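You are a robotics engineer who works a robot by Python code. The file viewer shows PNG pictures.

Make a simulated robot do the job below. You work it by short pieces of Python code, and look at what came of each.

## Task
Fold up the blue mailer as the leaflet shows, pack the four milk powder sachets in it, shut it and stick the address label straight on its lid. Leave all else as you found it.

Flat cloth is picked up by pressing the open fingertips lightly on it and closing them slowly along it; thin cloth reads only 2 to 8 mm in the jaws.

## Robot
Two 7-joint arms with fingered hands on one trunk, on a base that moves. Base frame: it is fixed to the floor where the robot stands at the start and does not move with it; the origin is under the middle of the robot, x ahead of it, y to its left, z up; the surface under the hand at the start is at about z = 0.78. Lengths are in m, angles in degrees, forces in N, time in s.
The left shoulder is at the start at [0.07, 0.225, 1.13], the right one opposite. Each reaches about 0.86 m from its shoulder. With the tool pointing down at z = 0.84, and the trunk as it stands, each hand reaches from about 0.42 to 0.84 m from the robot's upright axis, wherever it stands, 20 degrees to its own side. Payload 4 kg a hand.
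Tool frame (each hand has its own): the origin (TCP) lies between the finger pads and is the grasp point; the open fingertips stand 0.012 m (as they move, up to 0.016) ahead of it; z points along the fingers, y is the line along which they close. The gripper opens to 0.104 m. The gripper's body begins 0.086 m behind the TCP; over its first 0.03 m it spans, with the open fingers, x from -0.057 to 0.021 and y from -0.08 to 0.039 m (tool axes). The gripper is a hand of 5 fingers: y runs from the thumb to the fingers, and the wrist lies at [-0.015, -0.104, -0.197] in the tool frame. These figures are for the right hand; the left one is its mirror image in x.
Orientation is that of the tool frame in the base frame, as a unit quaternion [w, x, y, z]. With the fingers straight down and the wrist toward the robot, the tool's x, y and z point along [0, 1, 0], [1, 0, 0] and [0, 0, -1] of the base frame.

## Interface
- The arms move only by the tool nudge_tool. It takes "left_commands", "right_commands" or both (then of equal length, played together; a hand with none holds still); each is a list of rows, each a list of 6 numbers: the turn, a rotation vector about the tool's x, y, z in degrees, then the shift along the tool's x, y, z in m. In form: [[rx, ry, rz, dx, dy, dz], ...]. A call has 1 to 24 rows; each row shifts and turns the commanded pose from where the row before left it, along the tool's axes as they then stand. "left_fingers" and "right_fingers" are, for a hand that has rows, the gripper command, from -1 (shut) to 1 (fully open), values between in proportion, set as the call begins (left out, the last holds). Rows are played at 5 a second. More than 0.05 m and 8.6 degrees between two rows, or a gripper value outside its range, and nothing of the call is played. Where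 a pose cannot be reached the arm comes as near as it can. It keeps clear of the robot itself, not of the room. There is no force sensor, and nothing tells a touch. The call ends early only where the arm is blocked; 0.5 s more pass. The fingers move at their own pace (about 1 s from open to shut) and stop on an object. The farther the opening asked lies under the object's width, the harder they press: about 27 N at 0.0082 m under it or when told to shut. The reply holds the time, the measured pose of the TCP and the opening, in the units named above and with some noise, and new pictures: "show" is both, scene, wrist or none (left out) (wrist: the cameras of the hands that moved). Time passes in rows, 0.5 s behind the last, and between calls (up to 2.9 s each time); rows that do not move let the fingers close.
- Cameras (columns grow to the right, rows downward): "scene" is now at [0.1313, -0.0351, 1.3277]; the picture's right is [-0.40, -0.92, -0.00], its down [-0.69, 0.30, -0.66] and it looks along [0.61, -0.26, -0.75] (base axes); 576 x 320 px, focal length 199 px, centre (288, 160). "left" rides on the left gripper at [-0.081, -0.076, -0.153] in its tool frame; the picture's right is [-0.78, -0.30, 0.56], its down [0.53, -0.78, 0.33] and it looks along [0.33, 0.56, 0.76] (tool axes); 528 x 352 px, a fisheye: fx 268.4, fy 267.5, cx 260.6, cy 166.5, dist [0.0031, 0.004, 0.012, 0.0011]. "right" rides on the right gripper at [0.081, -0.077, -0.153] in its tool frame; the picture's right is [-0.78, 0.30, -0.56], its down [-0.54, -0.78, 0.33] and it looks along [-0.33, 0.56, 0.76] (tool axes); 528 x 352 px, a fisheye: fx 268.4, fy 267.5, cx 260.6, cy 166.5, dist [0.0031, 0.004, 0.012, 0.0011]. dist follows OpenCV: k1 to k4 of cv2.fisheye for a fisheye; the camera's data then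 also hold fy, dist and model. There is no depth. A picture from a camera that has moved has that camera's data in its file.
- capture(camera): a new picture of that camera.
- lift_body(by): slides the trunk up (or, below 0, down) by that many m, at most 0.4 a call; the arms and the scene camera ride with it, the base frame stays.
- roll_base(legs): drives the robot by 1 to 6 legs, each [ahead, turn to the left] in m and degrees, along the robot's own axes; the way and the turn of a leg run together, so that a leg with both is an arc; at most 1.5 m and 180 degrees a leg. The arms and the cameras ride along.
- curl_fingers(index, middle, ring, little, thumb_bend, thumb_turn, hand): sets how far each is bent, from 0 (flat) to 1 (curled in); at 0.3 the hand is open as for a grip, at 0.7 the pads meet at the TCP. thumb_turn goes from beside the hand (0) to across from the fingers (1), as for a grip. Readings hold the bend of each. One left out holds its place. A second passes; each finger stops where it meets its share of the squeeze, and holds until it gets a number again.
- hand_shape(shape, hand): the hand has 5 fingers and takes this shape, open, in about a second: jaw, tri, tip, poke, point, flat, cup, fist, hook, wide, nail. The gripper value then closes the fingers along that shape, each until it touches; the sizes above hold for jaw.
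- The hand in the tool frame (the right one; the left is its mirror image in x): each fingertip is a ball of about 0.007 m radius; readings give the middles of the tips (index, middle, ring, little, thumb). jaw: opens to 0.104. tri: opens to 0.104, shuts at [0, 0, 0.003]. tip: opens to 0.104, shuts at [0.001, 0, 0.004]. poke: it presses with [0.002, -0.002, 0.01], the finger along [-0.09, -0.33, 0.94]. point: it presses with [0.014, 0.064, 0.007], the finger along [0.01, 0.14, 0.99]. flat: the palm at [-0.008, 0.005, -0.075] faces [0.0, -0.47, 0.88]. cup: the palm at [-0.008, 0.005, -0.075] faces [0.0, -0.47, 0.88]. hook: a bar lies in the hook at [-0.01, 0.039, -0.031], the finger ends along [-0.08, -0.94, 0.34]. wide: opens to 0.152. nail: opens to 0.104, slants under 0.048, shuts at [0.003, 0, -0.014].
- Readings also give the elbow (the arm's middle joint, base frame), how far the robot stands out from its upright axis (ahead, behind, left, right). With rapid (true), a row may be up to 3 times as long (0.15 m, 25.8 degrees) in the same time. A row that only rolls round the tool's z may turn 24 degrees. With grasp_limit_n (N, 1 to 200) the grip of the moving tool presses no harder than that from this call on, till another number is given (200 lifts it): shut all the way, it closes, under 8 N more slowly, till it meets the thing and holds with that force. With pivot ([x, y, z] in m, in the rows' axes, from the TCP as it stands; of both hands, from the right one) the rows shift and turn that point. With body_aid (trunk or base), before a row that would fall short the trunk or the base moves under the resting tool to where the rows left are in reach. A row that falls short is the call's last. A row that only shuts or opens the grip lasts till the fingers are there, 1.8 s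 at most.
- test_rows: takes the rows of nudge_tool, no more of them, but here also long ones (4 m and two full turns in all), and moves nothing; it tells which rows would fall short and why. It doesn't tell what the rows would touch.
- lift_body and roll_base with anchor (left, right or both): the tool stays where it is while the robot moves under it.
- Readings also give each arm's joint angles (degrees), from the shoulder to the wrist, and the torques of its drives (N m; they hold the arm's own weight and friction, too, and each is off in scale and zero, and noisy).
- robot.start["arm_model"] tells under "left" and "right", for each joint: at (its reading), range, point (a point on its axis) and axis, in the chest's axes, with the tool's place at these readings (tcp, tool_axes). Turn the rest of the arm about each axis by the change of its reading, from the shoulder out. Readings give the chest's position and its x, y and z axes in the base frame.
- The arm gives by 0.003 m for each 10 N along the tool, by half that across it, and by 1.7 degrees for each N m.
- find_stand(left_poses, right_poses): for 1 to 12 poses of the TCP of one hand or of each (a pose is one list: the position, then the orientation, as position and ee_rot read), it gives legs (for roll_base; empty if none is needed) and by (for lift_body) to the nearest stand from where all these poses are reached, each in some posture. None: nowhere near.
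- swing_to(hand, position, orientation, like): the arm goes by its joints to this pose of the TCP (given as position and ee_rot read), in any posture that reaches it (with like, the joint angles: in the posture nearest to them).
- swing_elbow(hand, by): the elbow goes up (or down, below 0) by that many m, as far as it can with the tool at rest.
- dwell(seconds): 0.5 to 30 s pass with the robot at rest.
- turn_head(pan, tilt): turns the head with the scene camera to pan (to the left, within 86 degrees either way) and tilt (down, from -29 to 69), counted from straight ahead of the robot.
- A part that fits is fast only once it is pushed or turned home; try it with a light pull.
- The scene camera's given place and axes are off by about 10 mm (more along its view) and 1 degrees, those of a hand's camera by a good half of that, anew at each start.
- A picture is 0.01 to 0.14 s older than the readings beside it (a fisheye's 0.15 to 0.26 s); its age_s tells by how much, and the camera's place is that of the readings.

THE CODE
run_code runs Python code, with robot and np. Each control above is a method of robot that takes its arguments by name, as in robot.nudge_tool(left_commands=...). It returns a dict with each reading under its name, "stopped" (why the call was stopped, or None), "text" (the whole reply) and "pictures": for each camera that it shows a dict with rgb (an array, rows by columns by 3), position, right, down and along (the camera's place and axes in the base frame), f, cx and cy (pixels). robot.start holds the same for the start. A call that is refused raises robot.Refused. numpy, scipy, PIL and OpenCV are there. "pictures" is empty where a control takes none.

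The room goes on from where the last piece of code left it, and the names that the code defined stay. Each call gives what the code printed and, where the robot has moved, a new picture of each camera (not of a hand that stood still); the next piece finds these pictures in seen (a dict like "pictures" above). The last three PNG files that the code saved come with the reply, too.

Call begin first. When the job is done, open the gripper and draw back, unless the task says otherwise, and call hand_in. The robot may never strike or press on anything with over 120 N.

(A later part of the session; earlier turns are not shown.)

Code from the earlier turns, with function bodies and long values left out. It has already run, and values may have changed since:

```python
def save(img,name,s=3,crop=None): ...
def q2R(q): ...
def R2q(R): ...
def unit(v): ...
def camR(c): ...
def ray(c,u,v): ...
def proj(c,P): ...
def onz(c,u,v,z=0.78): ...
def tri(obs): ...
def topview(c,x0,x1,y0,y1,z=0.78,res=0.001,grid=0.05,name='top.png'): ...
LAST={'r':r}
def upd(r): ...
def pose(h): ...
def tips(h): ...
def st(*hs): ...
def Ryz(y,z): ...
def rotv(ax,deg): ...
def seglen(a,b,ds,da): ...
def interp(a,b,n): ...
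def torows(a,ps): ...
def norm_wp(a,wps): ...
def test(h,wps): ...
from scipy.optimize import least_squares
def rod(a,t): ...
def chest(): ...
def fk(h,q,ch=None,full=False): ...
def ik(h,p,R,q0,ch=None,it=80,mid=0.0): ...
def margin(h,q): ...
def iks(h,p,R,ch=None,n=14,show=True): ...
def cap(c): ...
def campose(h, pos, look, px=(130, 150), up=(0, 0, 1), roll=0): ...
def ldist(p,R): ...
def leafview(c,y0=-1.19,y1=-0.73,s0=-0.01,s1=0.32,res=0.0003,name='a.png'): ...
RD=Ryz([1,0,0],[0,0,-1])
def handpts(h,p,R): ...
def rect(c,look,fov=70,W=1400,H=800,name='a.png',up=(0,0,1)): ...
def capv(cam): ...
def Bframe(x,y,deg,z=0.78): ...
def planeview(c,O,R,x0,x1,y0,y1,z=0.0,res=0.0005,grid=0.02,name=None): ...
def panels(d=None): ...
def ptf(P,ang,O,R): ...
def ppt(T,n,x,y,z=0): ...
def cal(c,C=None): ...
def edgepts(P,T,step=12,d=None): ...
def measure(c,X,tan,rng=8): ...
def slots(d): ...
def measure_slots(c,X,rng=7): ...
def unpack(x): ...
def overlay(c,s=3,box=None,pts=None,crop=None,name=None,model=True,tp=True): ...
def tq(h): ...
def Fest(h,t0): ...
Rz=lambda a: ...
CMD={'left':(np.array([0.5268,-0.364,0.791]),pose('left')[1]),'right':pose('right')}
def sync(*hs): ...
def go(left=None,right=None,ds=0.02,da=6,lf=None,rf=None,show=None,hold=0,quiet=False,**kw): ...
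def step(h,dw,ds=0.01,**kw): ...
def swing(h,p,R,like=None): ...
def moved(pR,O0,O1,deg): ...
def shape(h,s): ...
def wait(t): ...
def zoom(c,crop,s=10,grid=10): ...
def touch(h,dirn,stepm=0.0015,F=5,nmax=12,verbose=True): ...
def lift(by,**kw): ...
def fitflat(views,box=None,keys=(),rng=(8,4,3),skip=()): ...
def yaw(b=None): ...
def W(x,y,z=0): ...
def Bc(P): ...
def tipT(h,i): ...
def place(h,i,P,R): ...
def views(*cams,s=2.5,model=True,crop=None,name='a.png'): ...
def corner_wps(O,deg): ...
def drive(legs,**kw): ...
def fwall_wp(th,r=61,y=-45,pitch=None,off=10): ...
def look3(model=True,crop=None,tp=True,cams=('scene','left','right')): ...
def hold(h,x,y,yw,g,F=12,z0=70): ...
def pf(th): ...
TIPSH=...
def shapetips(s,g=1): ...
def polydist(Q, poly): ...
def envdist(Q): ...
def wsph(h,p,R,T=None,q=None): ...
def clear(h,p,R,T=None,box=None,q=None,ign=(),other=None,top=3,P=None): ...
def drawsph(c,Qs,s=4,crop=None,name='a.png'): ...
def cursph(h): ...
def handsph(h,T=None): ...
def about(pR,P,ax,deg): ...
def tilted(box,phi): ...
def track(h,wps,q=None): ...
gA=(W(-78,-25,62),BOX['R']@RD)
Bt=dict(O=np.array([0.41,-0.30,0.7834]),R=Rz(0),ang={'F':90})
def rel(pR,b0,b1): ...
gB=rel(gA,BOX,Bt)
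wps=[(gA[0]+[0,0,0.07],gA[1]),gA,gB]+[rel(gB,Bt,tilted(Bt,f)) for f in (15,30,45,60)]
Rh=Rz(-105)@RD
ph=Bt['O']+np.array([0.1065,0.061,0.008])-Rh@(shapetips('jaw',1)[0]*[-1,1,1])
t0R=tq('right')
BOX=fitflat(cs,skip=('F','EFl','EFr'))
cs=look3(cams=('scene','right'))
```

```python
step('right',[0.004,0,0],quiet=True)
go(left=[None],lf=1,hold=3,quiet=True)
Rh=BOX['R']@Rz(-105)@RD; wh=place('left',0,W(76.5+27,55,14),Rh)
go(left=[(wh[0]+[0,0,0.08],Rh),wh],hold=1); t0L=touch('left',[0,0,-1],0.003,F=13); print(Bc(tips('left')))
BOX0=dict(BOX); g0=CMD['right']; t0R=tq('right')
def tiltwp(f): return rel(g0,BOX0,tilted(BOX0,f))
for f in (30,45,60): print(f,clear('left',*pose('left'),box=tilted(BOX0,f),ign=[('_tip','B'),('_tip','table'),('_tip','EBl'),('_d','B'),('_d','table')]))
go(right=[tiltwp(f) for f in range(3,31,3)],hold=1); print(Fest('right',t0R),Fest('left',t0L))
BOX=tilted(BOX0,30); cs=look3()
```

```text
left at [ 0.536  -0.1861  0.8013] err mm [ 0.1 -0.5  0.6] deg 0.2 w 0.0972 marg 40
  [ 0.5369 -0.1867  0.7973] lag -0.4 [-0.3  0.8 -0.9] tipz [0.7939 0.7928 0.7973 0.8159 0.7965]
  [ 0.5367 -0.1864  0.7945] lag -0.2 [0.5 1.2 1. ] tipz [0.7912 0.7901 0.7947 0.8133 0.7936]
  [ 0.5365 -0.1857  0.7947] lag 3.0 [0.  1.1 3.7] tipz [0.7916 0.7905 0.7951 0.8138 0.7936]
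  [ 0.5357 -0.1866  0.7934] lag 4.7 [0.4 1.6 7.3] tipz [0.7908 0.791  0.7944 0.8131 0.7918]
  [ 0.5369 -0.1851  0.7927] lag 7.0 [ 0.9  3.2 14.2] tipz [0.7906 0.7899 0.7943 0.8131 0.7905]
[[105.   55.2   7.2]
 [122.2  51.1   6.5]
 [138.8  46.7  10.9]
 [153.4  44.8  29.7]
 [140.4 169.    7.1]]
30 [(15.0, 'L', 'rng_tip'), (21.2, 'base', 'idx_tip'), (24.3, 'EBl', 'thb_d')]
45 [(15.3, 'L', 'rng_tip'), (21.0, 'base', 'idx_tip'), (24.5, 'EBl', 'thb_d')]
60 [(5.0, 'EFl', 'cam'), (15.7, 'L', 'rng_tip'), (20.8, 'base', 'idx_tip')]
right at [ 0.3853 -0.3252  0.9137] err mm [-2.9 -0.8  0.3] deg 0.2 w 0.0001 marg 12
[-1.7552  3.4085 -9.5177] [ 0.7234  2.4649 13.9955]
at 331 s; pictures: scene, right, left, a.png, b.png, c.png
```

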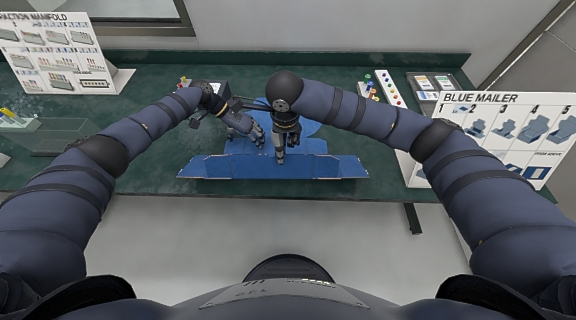

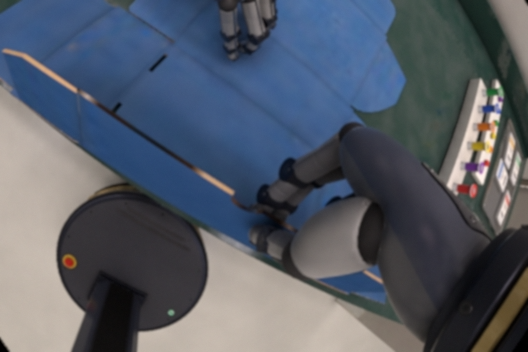

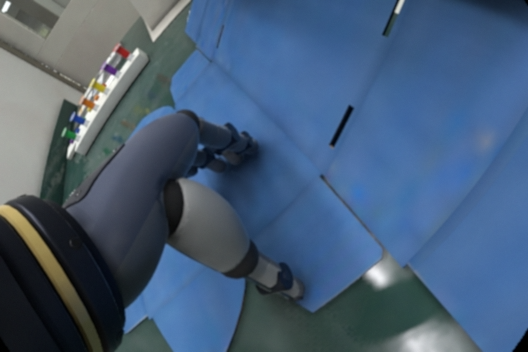

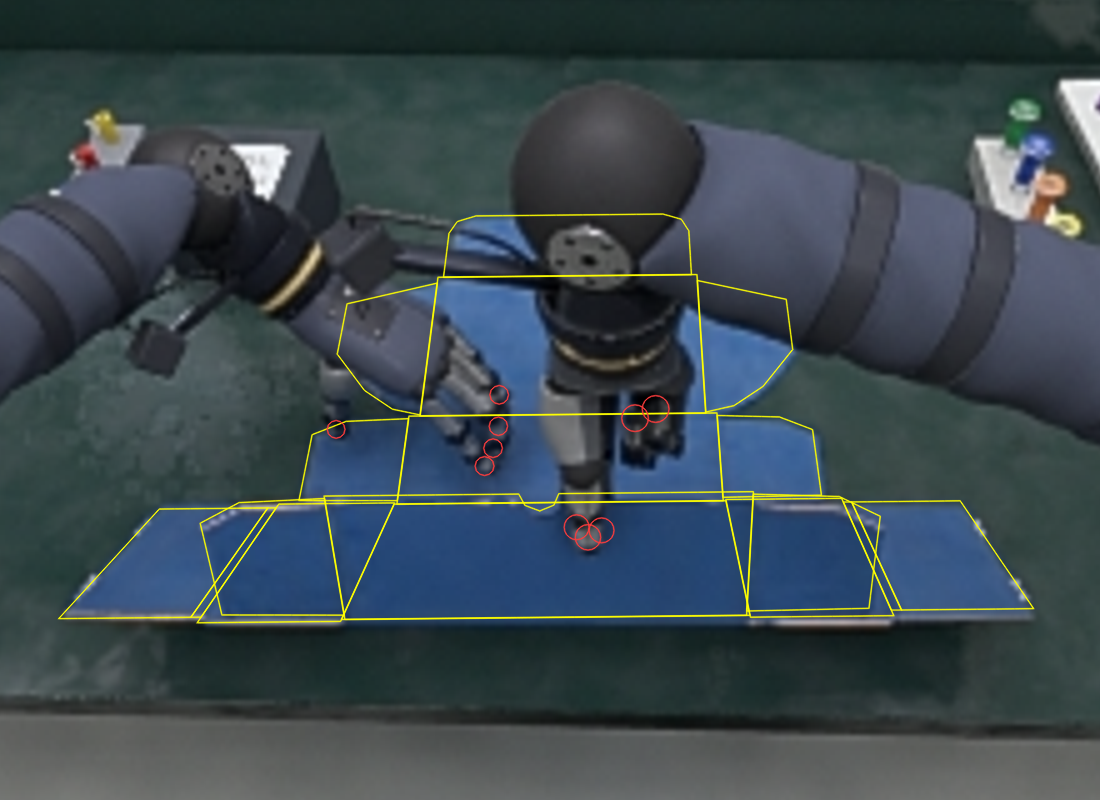

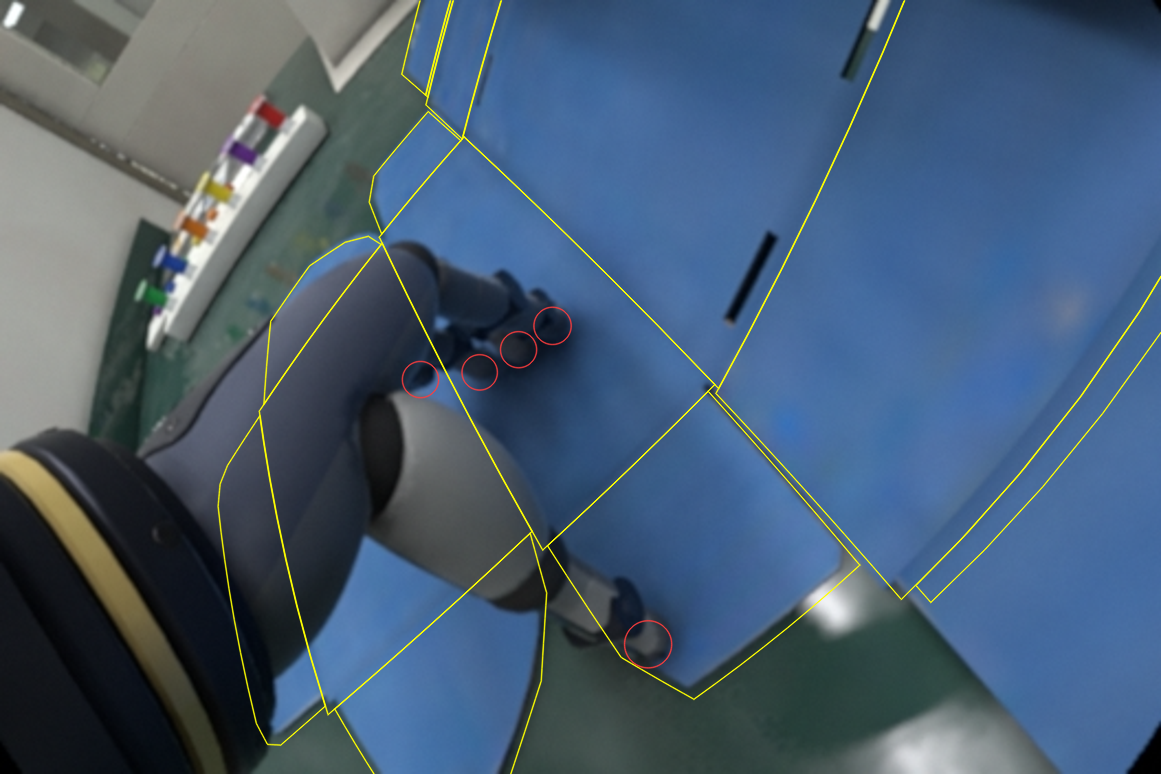

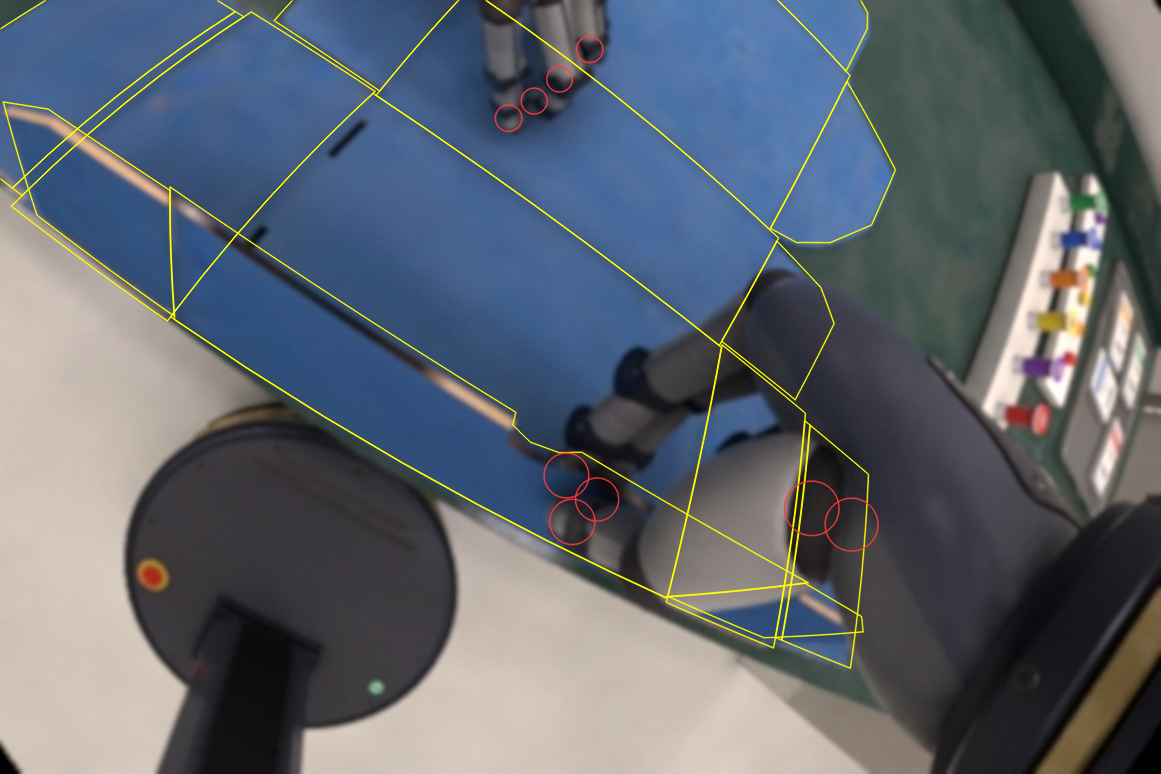

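```python
go(right=[tiltwp(f) for f in range(33,58,3)],hold=2); print(Fest('left',t0L))
BOX=tilted(BOX0,57); c1=capv('scene'); overlay(c1,s=5,crop=(170,70,390,230),name='c.png')
go(right=[tiltwp(f) for f in range(54,29,-4)],hold=1)
go(left=[(CMD['left'][0]+[0,0,0.03],None),(CMD['left'][0]+[0,0.06,0.12],None),([0.50,0.02,0.98],Rz(-80)@RD)],hold=1)
go(right=[tiltwp(f) for f in (26,22,18,14,10,6,3,0)],hold=1)
go(right=[None],rf=-0.2,hold=3); step('right',[0,0,0.08],ds=0.02)
BOX=dict(BOX0); BOX['ang']={'F':90,'B':27}
cs=views('scene','left','right'); BOX=fitflat(cs,keys=['B','L'],skip=('F','EFl','EFr'),rng=(16,10,6,3)); cs=look3(cams=('scene','left'))
```

```text
right at [ 0.4577 -0.3263  0.9437] err mm [-1.2 -2.7 -1.1] deg 0.2 w 0.0001 marg 11
[ 0.8375  1.9652 12.6589]
right at [ 0.3858 -0.327   0.9141] err mm [-2.4 -2.6  0.7] deg 0.4 w 0.0001 marg 23
left at [0.5005 0.0191 0.9814] err mm [ 0.5 -0.9  1.4] deg 0.2 w 0.1036 marg 32
right at [ 0.3359 -0.3247  0.8461] err mm [-0.1  0.3  0.7] deg 0.2 w 0.0001 marg 16
right at [ 0.3357 -0.3246  0.8461] err mm [-0.3  0.4  0.7] deg 0.2 w 0.0425 marg 16
right at [ 0.3352 -0.3249  0.9276] err mm [-0.8  0.1  2.2] deg 0.2 w 0.0425 marg 10
fit [ 0.3971 -0.2982  0.7834] yaw -3.0 {'F': 90.0, 'B': 2.4, 'L': -3.0} n [59, 61, 61] med 0.40
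at 346 s; pictures: scene, right, left, c.png, a.png, b.png
```

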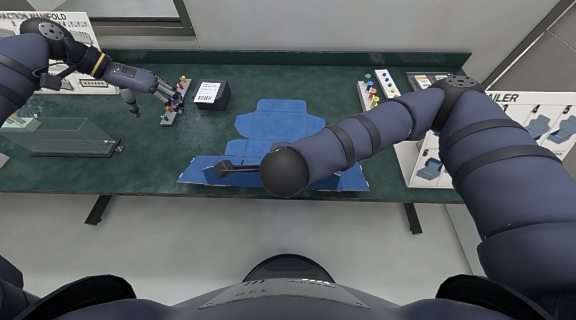

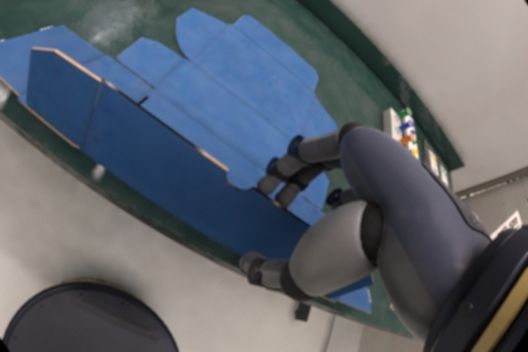

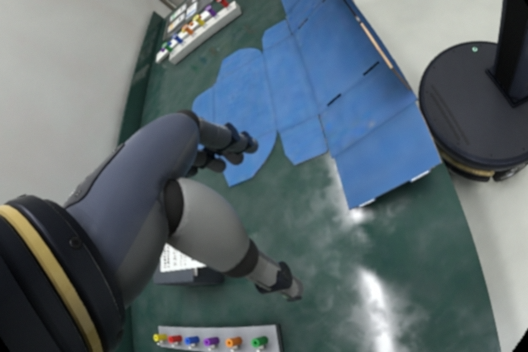

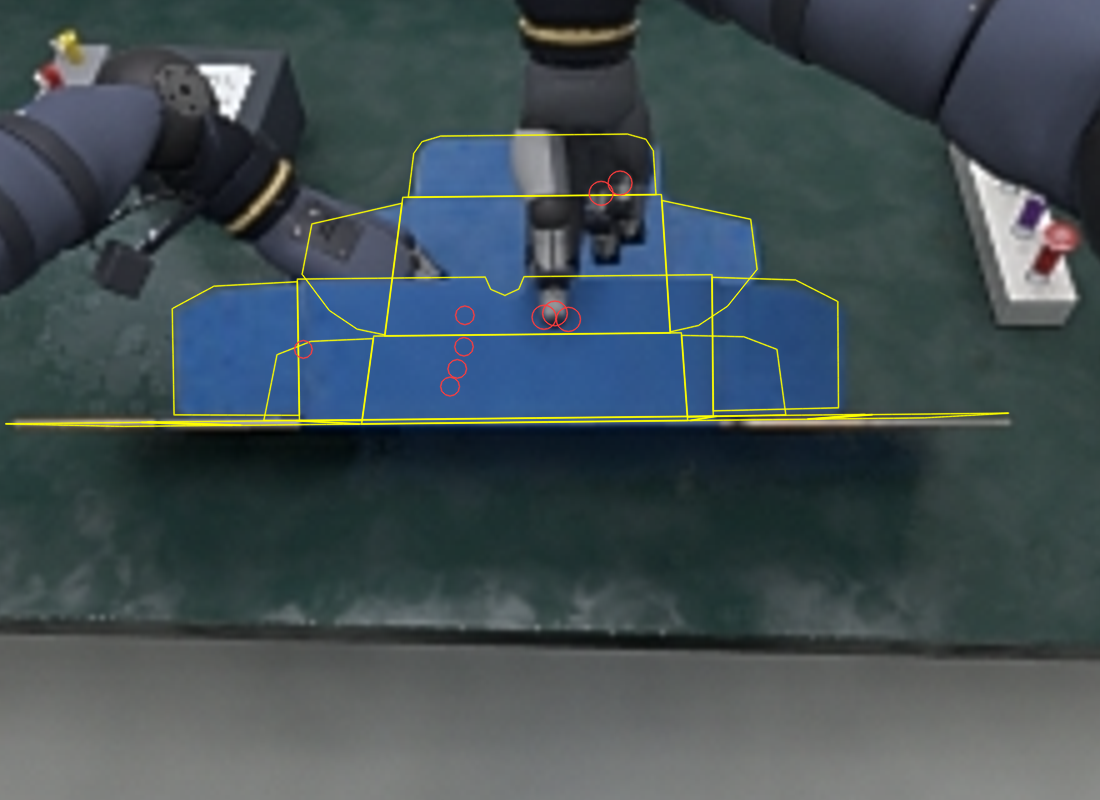

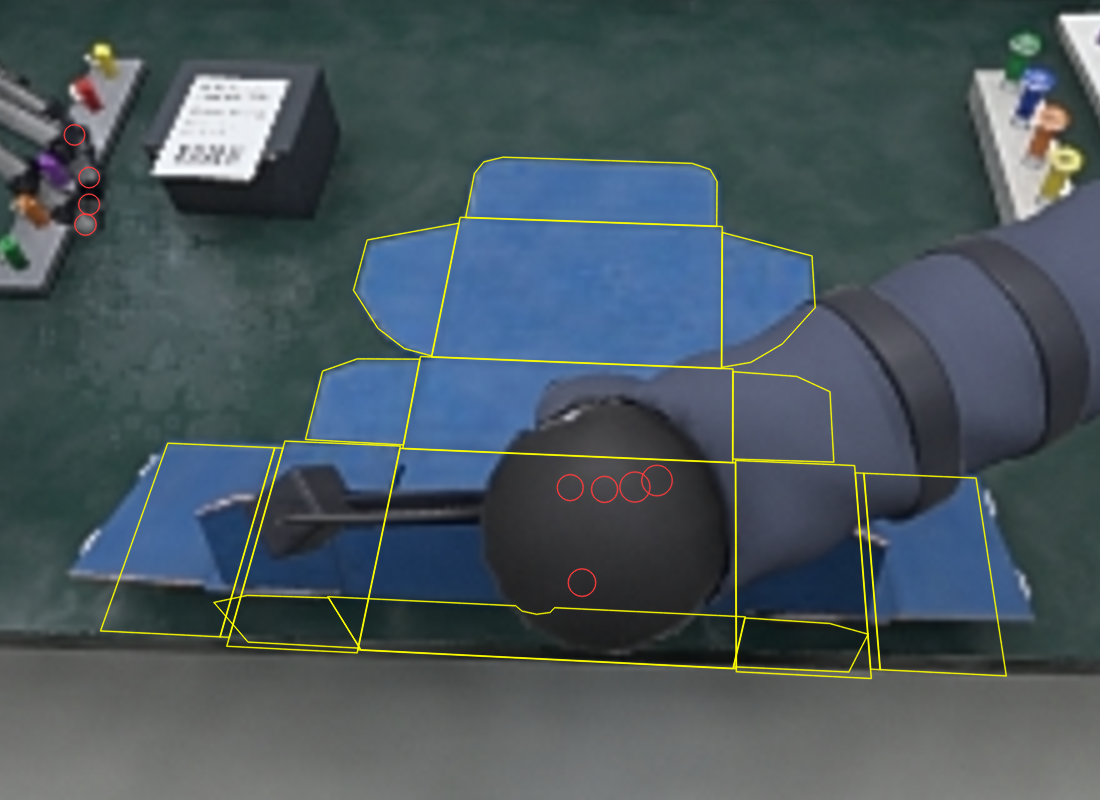

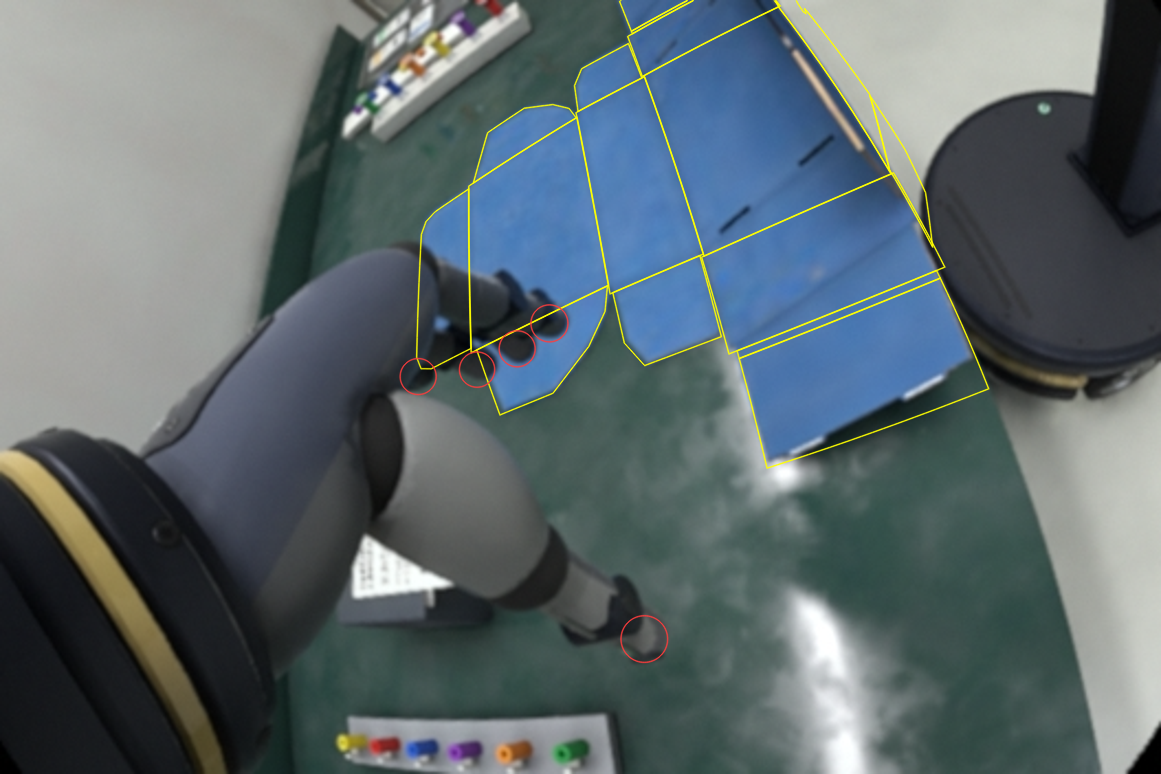

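```python
go(right=[([0.40,-0.50,1.02],RD)],hold=1)
cs=views('scene','left','right')
def fitgen(views,mk,n,rng=(10,6,3),skip=(),prior=0.02,x0=None):
    P=panels(); P={k:(v[:4]+([],) if k in skip else v) for k,v in P.items()}; x=np.zeros(n) if x0 is None else np.array(x0,float); xi=x.copy(); cs=[cal(c) for c in views]
    for g in rng:
        b=mk(x); X,tn=edgepts(P,ptf(P,b['ang'],b['O'],b['R'])); M=[measure(c,X,tn,g if c['cam']!='scene' else max(2,g//2)) for c in cs]
        def f(x):
            b=mk(x); X,_=edgepts(P,ptf(P,b['ang'],b['O'],b['R'])); e=[]
            for c,m in zip(cs,M):
                u=proj(c,X); e+=[(u[i]-q)@nn for i,q,nn in m]
            return np.r_[e,(x-xi)*prior]
        s=least_squares(f,x,loss='soft_l1',f_scale=0.5,max_nfev=15); x=s.x
    print('fit',x.round(1),[len(m) for m in M],'med %.2f'%np.median(abs(s.fun))); return x
mk=lambda x:tilted(dict(O=np.array([x[0]/1000,x[1]/1000,0.7834]),R=Rz(x[2]),ang={'F':90}),x[3])
x=fitgen(cs,mk,4,x0=[397,-298,-3,20],skip=('F','EFl','EFr')); BOX=mk(x); BF=dict(O=np.array([x[0]/1000,x[1]/1000,0.7834]),R=Rz(x[2]),ang={'F':90,'B':x[3]})
look3();
```

```text
right at [ 0.3979 -0.5005  1.021 ] err mm [-2.1 -0.5  1. ] deg 0.2 w 0.0425 marg 6
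fit [ 397.  -298.9   -2.7   23.6] [96, 66, 83] med 0.34
at 349 s; pictures: scene, right, a.png, b.png, c.png
```

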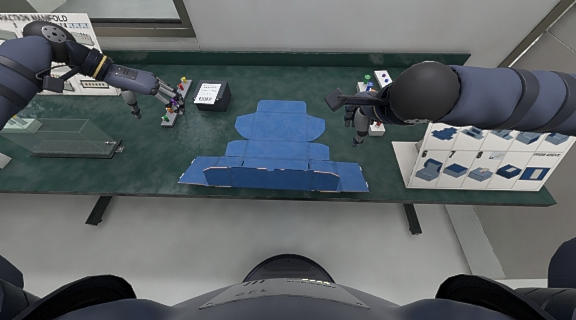

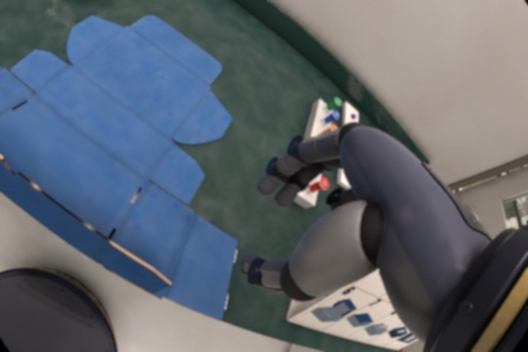

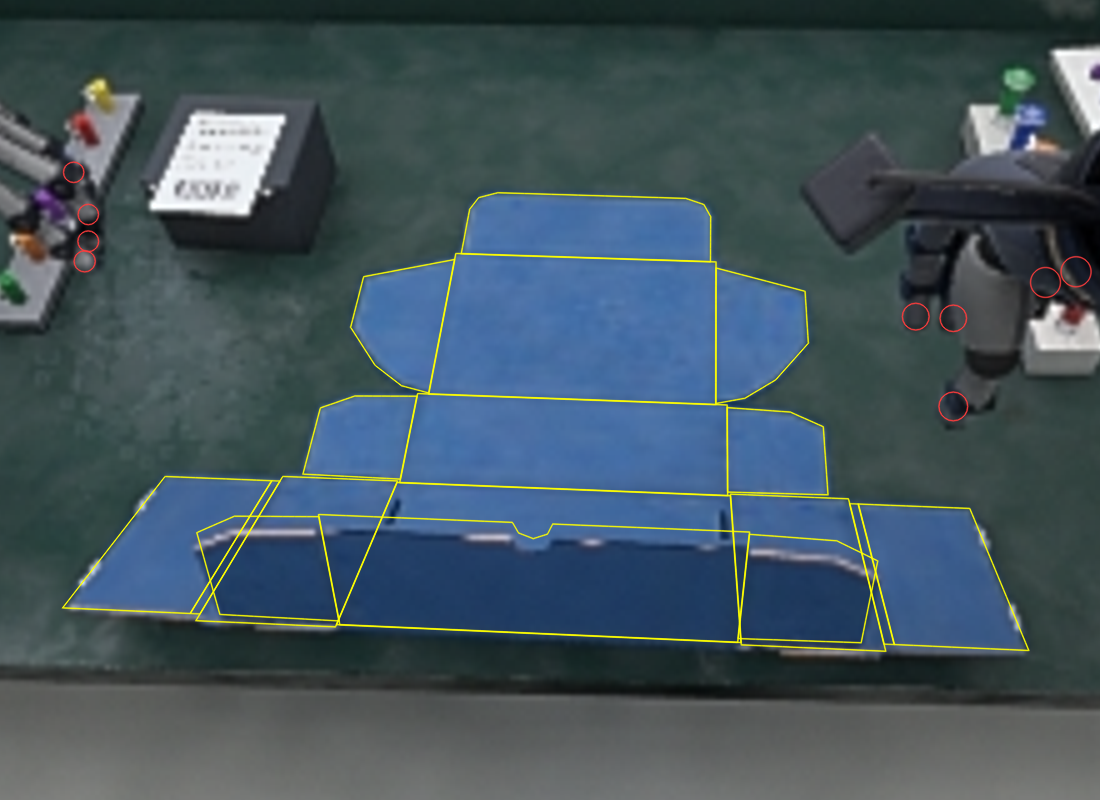

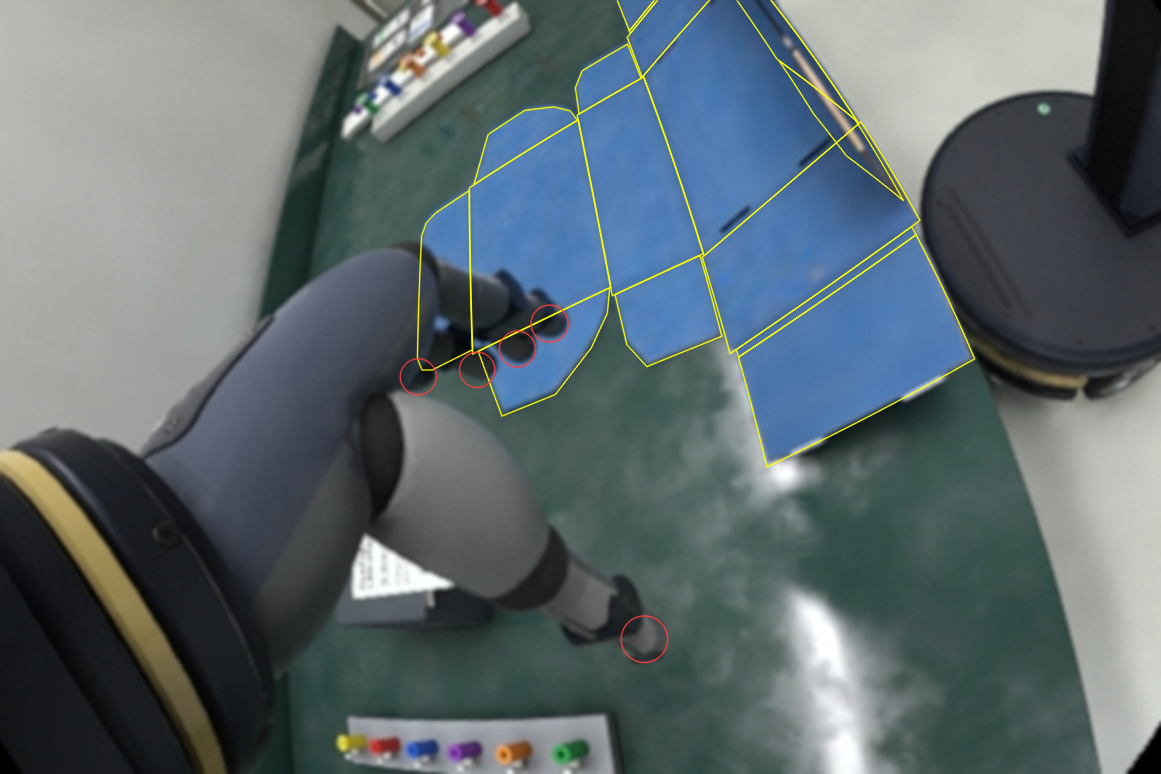

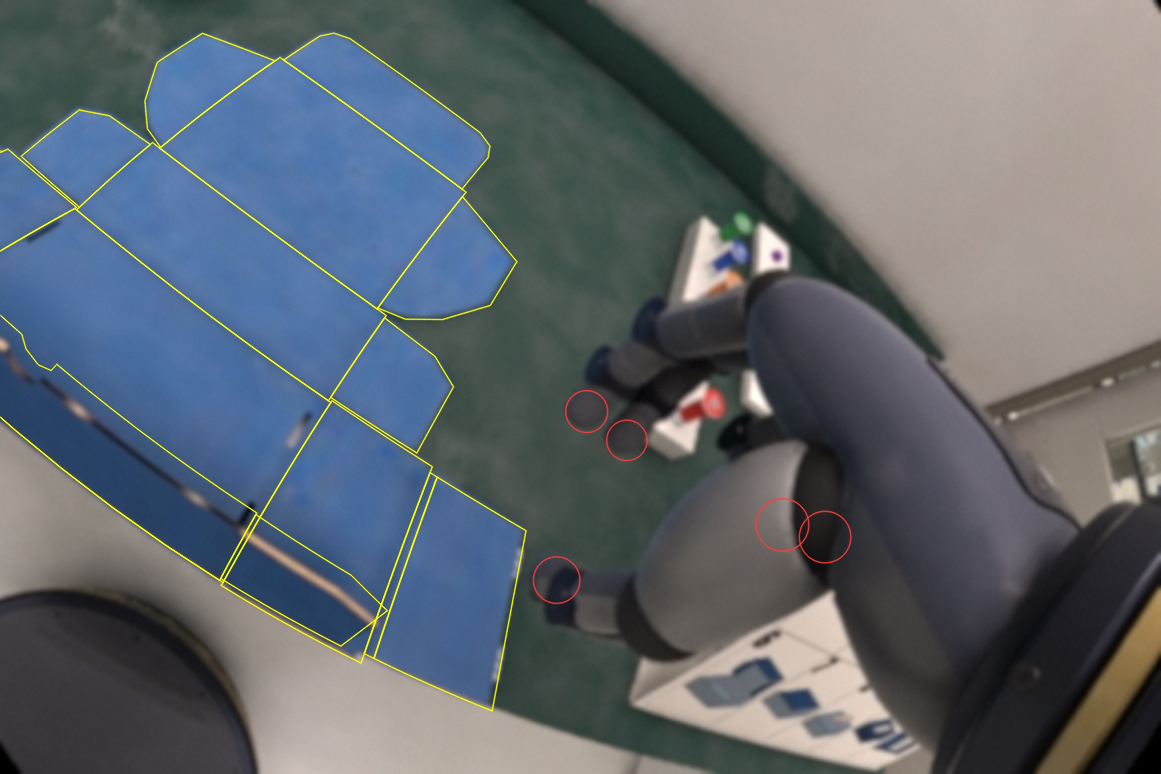

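```python
TSP=shapetips('jaw',1); TSP[4]=TIPSH['flat'][4]
def MIR(h): return np.array([1 if h=='right' else -1,1,1.])
def lidwp(th,r,y,al,psi,b=None,off=11,h='right',T=None,roll=0):
    b=b or BF; t=np.radians(th); s=1 if h=='right' else -1; T=TSP if T is None else T
    u=np.array([np.cos(t),0,np.sin(t)]); n=np.array([-np.sin(t),0,np.cos(t)]); Y=np.array([0,s,0.])
    f=Y*np.cos(np.radians(psi))+u*np.sin(np.radians(psi))
    R=b['R']@Ryz(-n,f)@rotv([1,0,0],al)@rotv([0,0.35,0.94],roll*s)
    P=b['O']+b['R']@(np.array([76.5,y,0])+u*r-n*off)/1000
    return (P-R@(T[1]*MIR(h)),R)
def withang(b,**k):
    a=dict(b['ang']); a.update(k); return dict(O=b['O'],R=b['R'],ang=a)
def flathold(h,x,y,yw,inc,b=None,z=8):
    b=b or BF; R=b['R']@Rz(yw)@RD@rotv([1,0,0],38.7-inc); T=np.array(TIPSH['flat'])*MIR(h)
    return (b['O']+b['R']@np.array([x,y,z])/1000-R@T[1],R)
wh=flathold('left',-15,0,-90,18); print(Bc(wh[0]),wh[1][:,2]); qs=iks('left',*wh)
QL=wsph('left',*wh,TIPSH['flat'],qs[0])[0]
for th,L in ((20,0),(100,10),(120,15),(133,15)): print(th,clear('left',*wh,TIPSH['flat'],withang(BF,B=th,L=L),qs[0],ign=[('_tip','base'),('_d','base'),('_tip','table'),('_d','table')],top=4))
path=[(17,170,-112,18,35),(40,165,-105,28,25),(65,160,-100,36,10),(90,160,-100,42,-5),(115,160,-100,45,-15),(140,160,-100,45,-20)]
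wps=[lidwp(*k) for k in path]; qs=iks('right',*wps[0]); 
for k,w,(q,e) in zip(path,wps,track('right',wps,qs[0])):
    print(k[0],q.round(0),round(e,3),clear('right',*w,TSP,withang(BF,B=k[0]),q,other=QL,top=5))
```

```text
[-29.2 105.9 -15.8] [ 0.0168  0.3531 -0.9354]
   [ 54.  45. -77. 110.  71. -72. -32.] m 34 elbow [0.23 0.1  1.06]
   [  51.   44.  -72.  110. -111.   75.  147.] m 25 elbow [0.23 0.1  1.05]
20 [(1.5, 'F', 'thb_tip'), (35.6, 'EFl', 'thb_p'), (42.8, 'base', 'mid_p'), (46.2, 'table', 'mid_p')]
100 [(-9.1, 'T', 'wrist'), (1.5, 'F', 'thb_tip'), (2.3, 'Dl', 'cuff'), (2.4, 'L', 'palm')]
120 [(-16.0, 'L', 'palm'), (-5.7, 'Dl', 'palm'), (-0.7, 'T', 'cam'), (1.5, 'F', 'thb_tip')]
133 [(-14.0, 'L', 'thb_p'), (-8.0, 'B', 'lit_d'), (1.5, 'F', 'thb_tip'), (6.8, 'Dl', 'thb_p')]
   [  20.   20.  -22.   72.  -72.   35. -100.] m 43 elbow [ 0.16 -0.68  0.92]
   [  61.   38. -106.   72. -118.  -30.   -4.] m 41 elbow [ 0.27 -0.76  1.07]
   [ 18.  12. -10.  72.  94. -44.  82.] m 35 elbow [ 0.15 -0.63  0.9 ]
17 [  20.   21.  -23.   72.  -72.   34. -101.] 0.0 [(-4.2, 'Dr', 'lit_p'), (-0.6, 'EBr', 'palm'), (0.9, 'L', 'mid_tip'), (7.3, 'table', 'mid_p'), (12.2, 'rack', 'cam')]
40 [  21.   13.   -8.   62.  -61.   63. -139.] 0.0 [(0.5, 'Dr', 'idx_tip'), (0.5, 'L', 'mid_tip'), (10.0, 'EBr', 'palm'), (27.7, 'table', 'wrist'), (32.8, 'rack', 'cam')]
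65 [  26.   15.   -7.   62.  -65.   83. -159.] 0.0 [(0.5, 'L', 'idx_tip'), (1.9, 'Dr', 'thb_p'), (28.1, 'leaflet', 'arm'), (36.2, 'EBr', 'lit_p'), (38.8, 'B', 'lit_d')]
90 [  23.   21.  -10.   80.  -72.   87. -169.] 0.0 [(0.5, 'L', 'mid_tip'), (4.3, 'Dr', 'rng_tip'), (24.3, 'leaflet', 'arm'), (44.9, 'T', 'thb_tip'), (45.1, 'B', 'lit_tip')]
115 [   5.   12.    6.  107.  -95.   97. -171.] 0.05 [(0.5, 'L', 'mid_tip'), (3.6, 'Dr', 'rng_tip'), (39.7, 'T', 'thb_tip'), (48.4, 'B', 'lit_tip'), (50.7, 'EBr', 'lit_tip')]
140 [  85.   62. -134.  120. -138.  -21. -127.] 0.0 [(0.5, 'L', 'idx_tip'), (3.4, 'Dr', 'rng_tip'), (37.1, 'T', 'thb_d'), (40.7, 'F', 'idx_tip'), (45.2, 'EFr', 'mid_tip')]
at 349 s; pictures: none, as the robot has not moved
```

```python
def flathold(h,x,y,yw,inc,b=None,z=8,roll=0):
    b=b or BF; R=b['R']@Rz(yw)@RD@rotv([1,0,0],inc-38.7)@rotv([0,0.78,0.625],roll); T=np.array(TIPSH['flat'])*MIR(h)
    return (b['O']+b['R']@np.array([x,y,z])/1000-R@T[1],R)
for x_,y_,yw,inc in ((-15,0,-90,18),(-12,-10,-85,15),(-10,-10,-88,22)):
    wh=flathold('left',x_,y_,yw,inc); print(x_,y_,yw,inc); qs=iks('left',*wh,n=6)
    QL=wsph('left',*wh,TIPSH['flat'],qs[0])[0]
    for th,L in ((20,0),(120,15),(133,15)): print(th,clear('left',*wh,TIPSH['flat'],withang(BF,B=th,L=L),qs[0],ign=[('_tip','base'),('_d','base'),('_tip','table'),('_d','table')],top=4))
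for k,w,(q,e) in zip(path,wps,track('right',wps,[18,12,-10,72,94,-44,82])):
    print(k[0],q.round(0),round(e,3),clear('right',*w,TSP,withang(BF,B=k[0]),q,other=QL,top=3,ign=[('','L'),('','Dr')]))
```

```text
-15 0 -90 18
   [ 26.  46. -55.  87. -67.  55.  90.] m 57 elbow [0.15 0.11 0.99]
   [ 14.  36. -31.  87.  96. -70. -86.] m 45 elbow [0.11 0.06 0.94]
   [  81.   39. -142.   87. -160.  -36. -146.] m 4 elbow [0.29 0.08 1.15]
20 [(1.5, 'F', 'thb_tip'), (5.4, 'base', 'thb_p'), (7.8, 'Sl', 'thb_p'), (8.8, 'table', 'thb_p')]
120 [(1.5, 'F', 'thb_tip'), (5.4, 'base', 'thb_p'), (7.8, 'Sl', 'thb_p'), (8.8, 'table', 'thb_p')]
133 [(-3.2, 'EBl', 'palm'), (1.3, 'B', 'palm'), (1.5, 'F', 'thb_tip'), (3.1, 'Dl', 'palm')]
-12 -10 -85 15
   [ 20.  45. -50.  89. -68.  51.  91.] m 55 elbow [0.13 0.1  0.98]
   [ 40.  51. -81.  89. -44.  38.  78.] m 55 elbow [0.17 0.13 1.03]
   [  8.  33. -26.  89.  94. -67. -85.] m 48 elbow [0.09 0.05 0.92]
   [  76.   42. -136.   89. -157.  -33. -149.] m 7 elbow [0.27 0.09 1.13]
20 [(-0.4, 'base', 'thb_p'), (-0.2, 'F', 'thb_tip'), (2.6, 'Sl', 'thb_p'), (3.0, 'table', 'thb_p')]
120 [(-0.4, 'base', 'thb_p'), (-0.2, 'F', 'thb_tip'), (2.6, 'Sl', 'thb_p'), (3.0, 'table', 'thb_p')]
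133 [(-0.4, 'base', 'thb_p'), (-0.2, 'F', 'thb_tip'), (2.6, 'Sl', 'thb_p'), (3.0, 'table', 'thb_p')]
-10 -10 -88 22
   [ 28.  47. -57.  92. -74.  51.  99.] m 52 elbow [0.15 0.11 1.  ]
   [ 45.  51. -82.  92. -57.  40.  92.] m 52 elbow [0.19 0.13 1.05]
   [ 15.  37. -33.  92.  91. -66. -78.] m 49 elbow [0.11 0.07 0.95]
   [  85.   38. -144.   92. -158.  -29. -145.] m 3 elbow [0.29 0.08 1.16]
20 [(4.6, 'F', 'thb_tip'), (13.1, 'base', 'thb_p'), (16.5, 'table', 'thb_p'), (16.6, 'EFl', 'thb_p')]
120 [(2.8, 'Dl', 'cuff'), (4.6, 'F', 'thb_tip'), (8.7, 'EBl', 'palm'), (10.7, 'B', 'palm')]
133 [(-13.7, 'Dl', 'cuff'), (-7.3, 'EBl', 'palm'), (-6.7, 'B', 'palm'), (-4.0, 'L', 'palm')]
17 [ 18.  12.  -9.  72.  94. -44.  82.] 0.0 [(-0.6, 'EBr', 'palm'), (7.3, 'table', 'mid_p'), (12.2, 'rack', 'cam')]
40 [ 21.   8.   1.  62. 109. -68.  43.] 0.0 [(10.0, 'EBr', 'palm'), (27.7, 'table', 'wrist'), (32.8, 'rack', 'cam')]
65 [ 26.  13.  -3.  62. 112. -85.  22.] 0.0 [(31.0, 'leaflet', 'arm'), (36.2, 'EBr', 'lit_p'), (38.8, 'B', 'lit_d')]
90 [ 23.  23. -12.  80. 110. -86.  10.] 0.0 [(23.3, 'leaflet', 'arm'), (44.9, 'T', 'thb_tip'), (45.1, 'B', 'lit_tip')]
115 [ 11.  32. -13. 105. 102. -75.  -1.] 0.0 [(39.7, 'T', 'thb_tip'), (48.4, 'B', 'lit_tip'), (50.7, 'EBr', 'lit_tip')]
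140 [-10.  34.  -9. 120.  93. -60. -25.] 0.0 [(37.1, 'T', 'thb_d'), (40.7, 'F', 'idx_tip'), (45.2, 'EFr', 'mid_tip')]
at 349 s; pictures: none, as the robot has not moved
```

```python
shape('left','flat'); shape('right','flat'); wait(1)
r=upd(robot.curl_fingers(hand='right',index=0.3,middle=0.3,ring=0.3,little=0.2)); wait(2); print(LAST['r']['right_fingertips']); print(LAST['r']['left_fingertips'])
sync()
def FH(f,z,x=-17): 
    b=tilted(BF,f) if f else BF; return flathold('left',x,25,-90,18,b=b,z=z)
wl=[FH(23.6,130,0),FH(23.6,60,-8),FH(23.6,14,-12),FH(16,8,-13),FH(8,8,-15),FH(0,9)]
print(test('left',wl))
for w,f in zip(wl,(23.6,23.6,23.6,16,8,0)): print(clear('left',*w,box=withang(tilted(BF,f),B=23),top=4))
a=CMD['left']; print([clear('left',*w,box=BOX,top=1) for w in interp(a,wl[0],4)])
```

```text
[[0.0064, 0.0588, 0.0026], [-0.0115, 0.0593, 0.0039], [-0.0281, 0.0596, 0.0], [-0.0495, 0.0627, -0.0231], [0.0415, 0.0572, -0.0473]]
[[-0.0123, 0.0939, -0.0204], [0.0116, 0.1054, -0.0198], [0.0322, 0.0976, -0.0242], [0.0545, 0.0732, -0.0332], [-0.0415, 0.057, -0.0473]]
every row is in reach
left fingertips at the last pose, as now bent (base frame): [[0.358, -0.26, 0.789], [0.381, -0.273, 0.793], [0.402, -0.265, 0.794], [0.426, -0.239, 0.793], [0.332, -0.214, 0.8]]
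[(55.1, 'F', 'thb_d'), (57.9, 'EFl', 'thb_d'), (119.4, 'base', 'idx_tip'), (126.6, 'B', 'lit_tip')]
[(8.4, 'F', 'thb_tip'), (16.3, 'EFl', 'thb_d'), (49.4, 'base', 'idx_tip'), (58.6, 'Sl', 'thb_p')]
[(3.4, 'base', 'idx_tip'), (4.4, 'F', 'thb_tip'), (12.6, 'Sl', 'thb_p'), (13.1, 'EFl', 'thb_d')]
[(-2.6, 'base', 'idx_tip'), (3.4, 'F', 'thb_tip'), (6.6, 'Sl', 'thb_p'), (12.2, 'EFl', 'thb_d')]
[(-2.6, 'base', 'idx_tip'), (1.4, 'F', 'thb_tip'), (6.6, 'Sl', 'thb_p'), (10.2, 'EFl', 'thb_d')]
[(-1.6, 'base', 'idx_tip'), (-0.6, 'F', 'thb_tip'), (1.8, 'table', 'idx_tip'), (7.6, 'Sl', 'thb_p')]
[[(126.6, 'EFl', 'idx_tip')], [(99.3, 'EFl', 'thb_tip')], [(76.2, 'F', 'thb_tip')], [(55.3, 'F', 'thb_d')]]
at 355 s; pictures: scene, right, left
```

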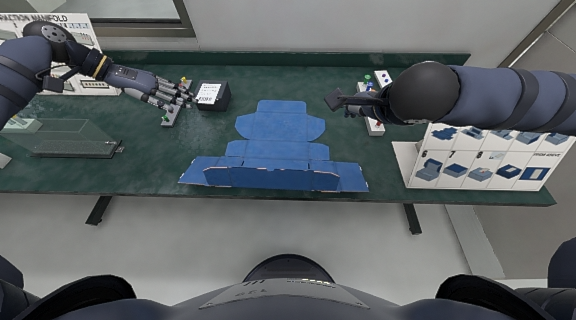

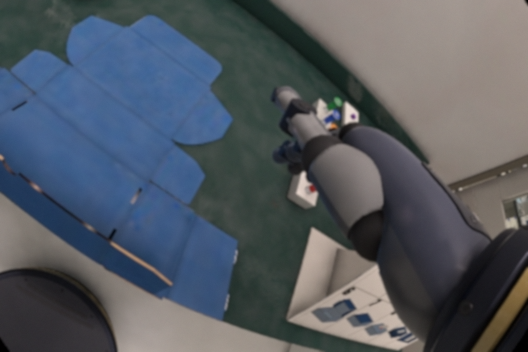

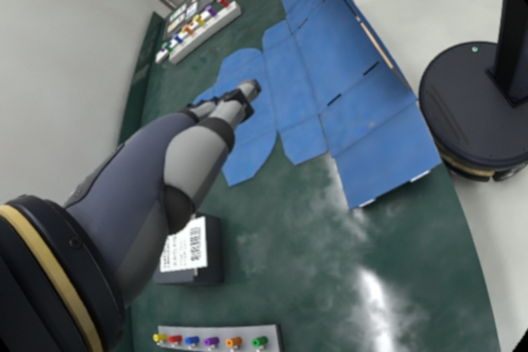

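```python
wl=[FH(23.6,130,0),FH(23.6,60,-6),FH(23.6,17,-10),FH(16,11,-11),FH(8,11,-13),FH(0,15,-14)]
go(left=wl[:2],ds=0.025); go(left=wl[2:],ds=0.01,da=3,hold=1)
t0L=touch('left',[0,0,-1],0.003,F=10,nmax=9)
BOX=withang(BF,B=20,L=-3); print(Bc(tips('left')))
cs=views('scene','right'); BOX=fitflat(cs,keys=['B','L'],skip=('F','EFl','EFr')); cs=look3()
```

```text
left at [ 0.3944 -0.1816  0.8262] err mm [-1.4 -0.3  1.2] deg 0.3 w 0.0 marg 36
left at [ 0.3762 -0.1793  0.744 ] err mm [-1.3  1.2  0.9] deg 0.3 w 0.0 marg 41
  [ 0.377  -0.1808  0.7399] lag -0.2 [-0.3  1.2  1. ] tipz [0.7921 0.7955 0.7968 0.7965 0.8045]
  [ 0.377  -0.1795  0.7379] lag 0.8 [-0.3  1.4  1.5] tipz [0.7901 0.7935 0.7948 0.7945 0.8025]
  [ 0.3775 -0.1798  0.7334] lag -0.7 [-0.7  0.8  1.6] tipz [0.7895 0.789  0.7903 0.79   0.798 ]
  [ 0.3783 -0.1818  0.7321] lag 1.0 [-0.1  0.2  5.7] tipz [0.7875 0.789  0.7896 0.7891 0.797 ]
  [ 0.3783 -0.1813  0.729 ] lag 0.9 [-0.2  1.1  5.9] tipz [0.7885 0.7889 0.7885 0.7877 0.7939]
  [ 0.3777 -0.1823  0.7289] lag 3.8 [ 0.4 -0.4  8.1] tipz [0.7891 0.7889 0.7891 0.7885 0.7939]
  [ 0.3779 -0.1827  0.7298] lag 7.7 [-0.1 -1.1 11.6] tipz [0.7907 0.7895 0.7896 0.7888 0.7945]
[[-36.7  35.5   7.3]
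 [-15.   24.2   6.1]
 [  8.1  33.9   6.2]
 [ 29.2  59.2   5.4]
 [-65.1  80.4  11.1]]
fit [ 0.3975 -0.299   0.7834] yaw -2.9 {'F': 90.0, 'B': 22.2, 'L': -0.7} n [89, 63] med 0.20
at 366 s; pictures: scene, left, a.png, b.png, c.png
```

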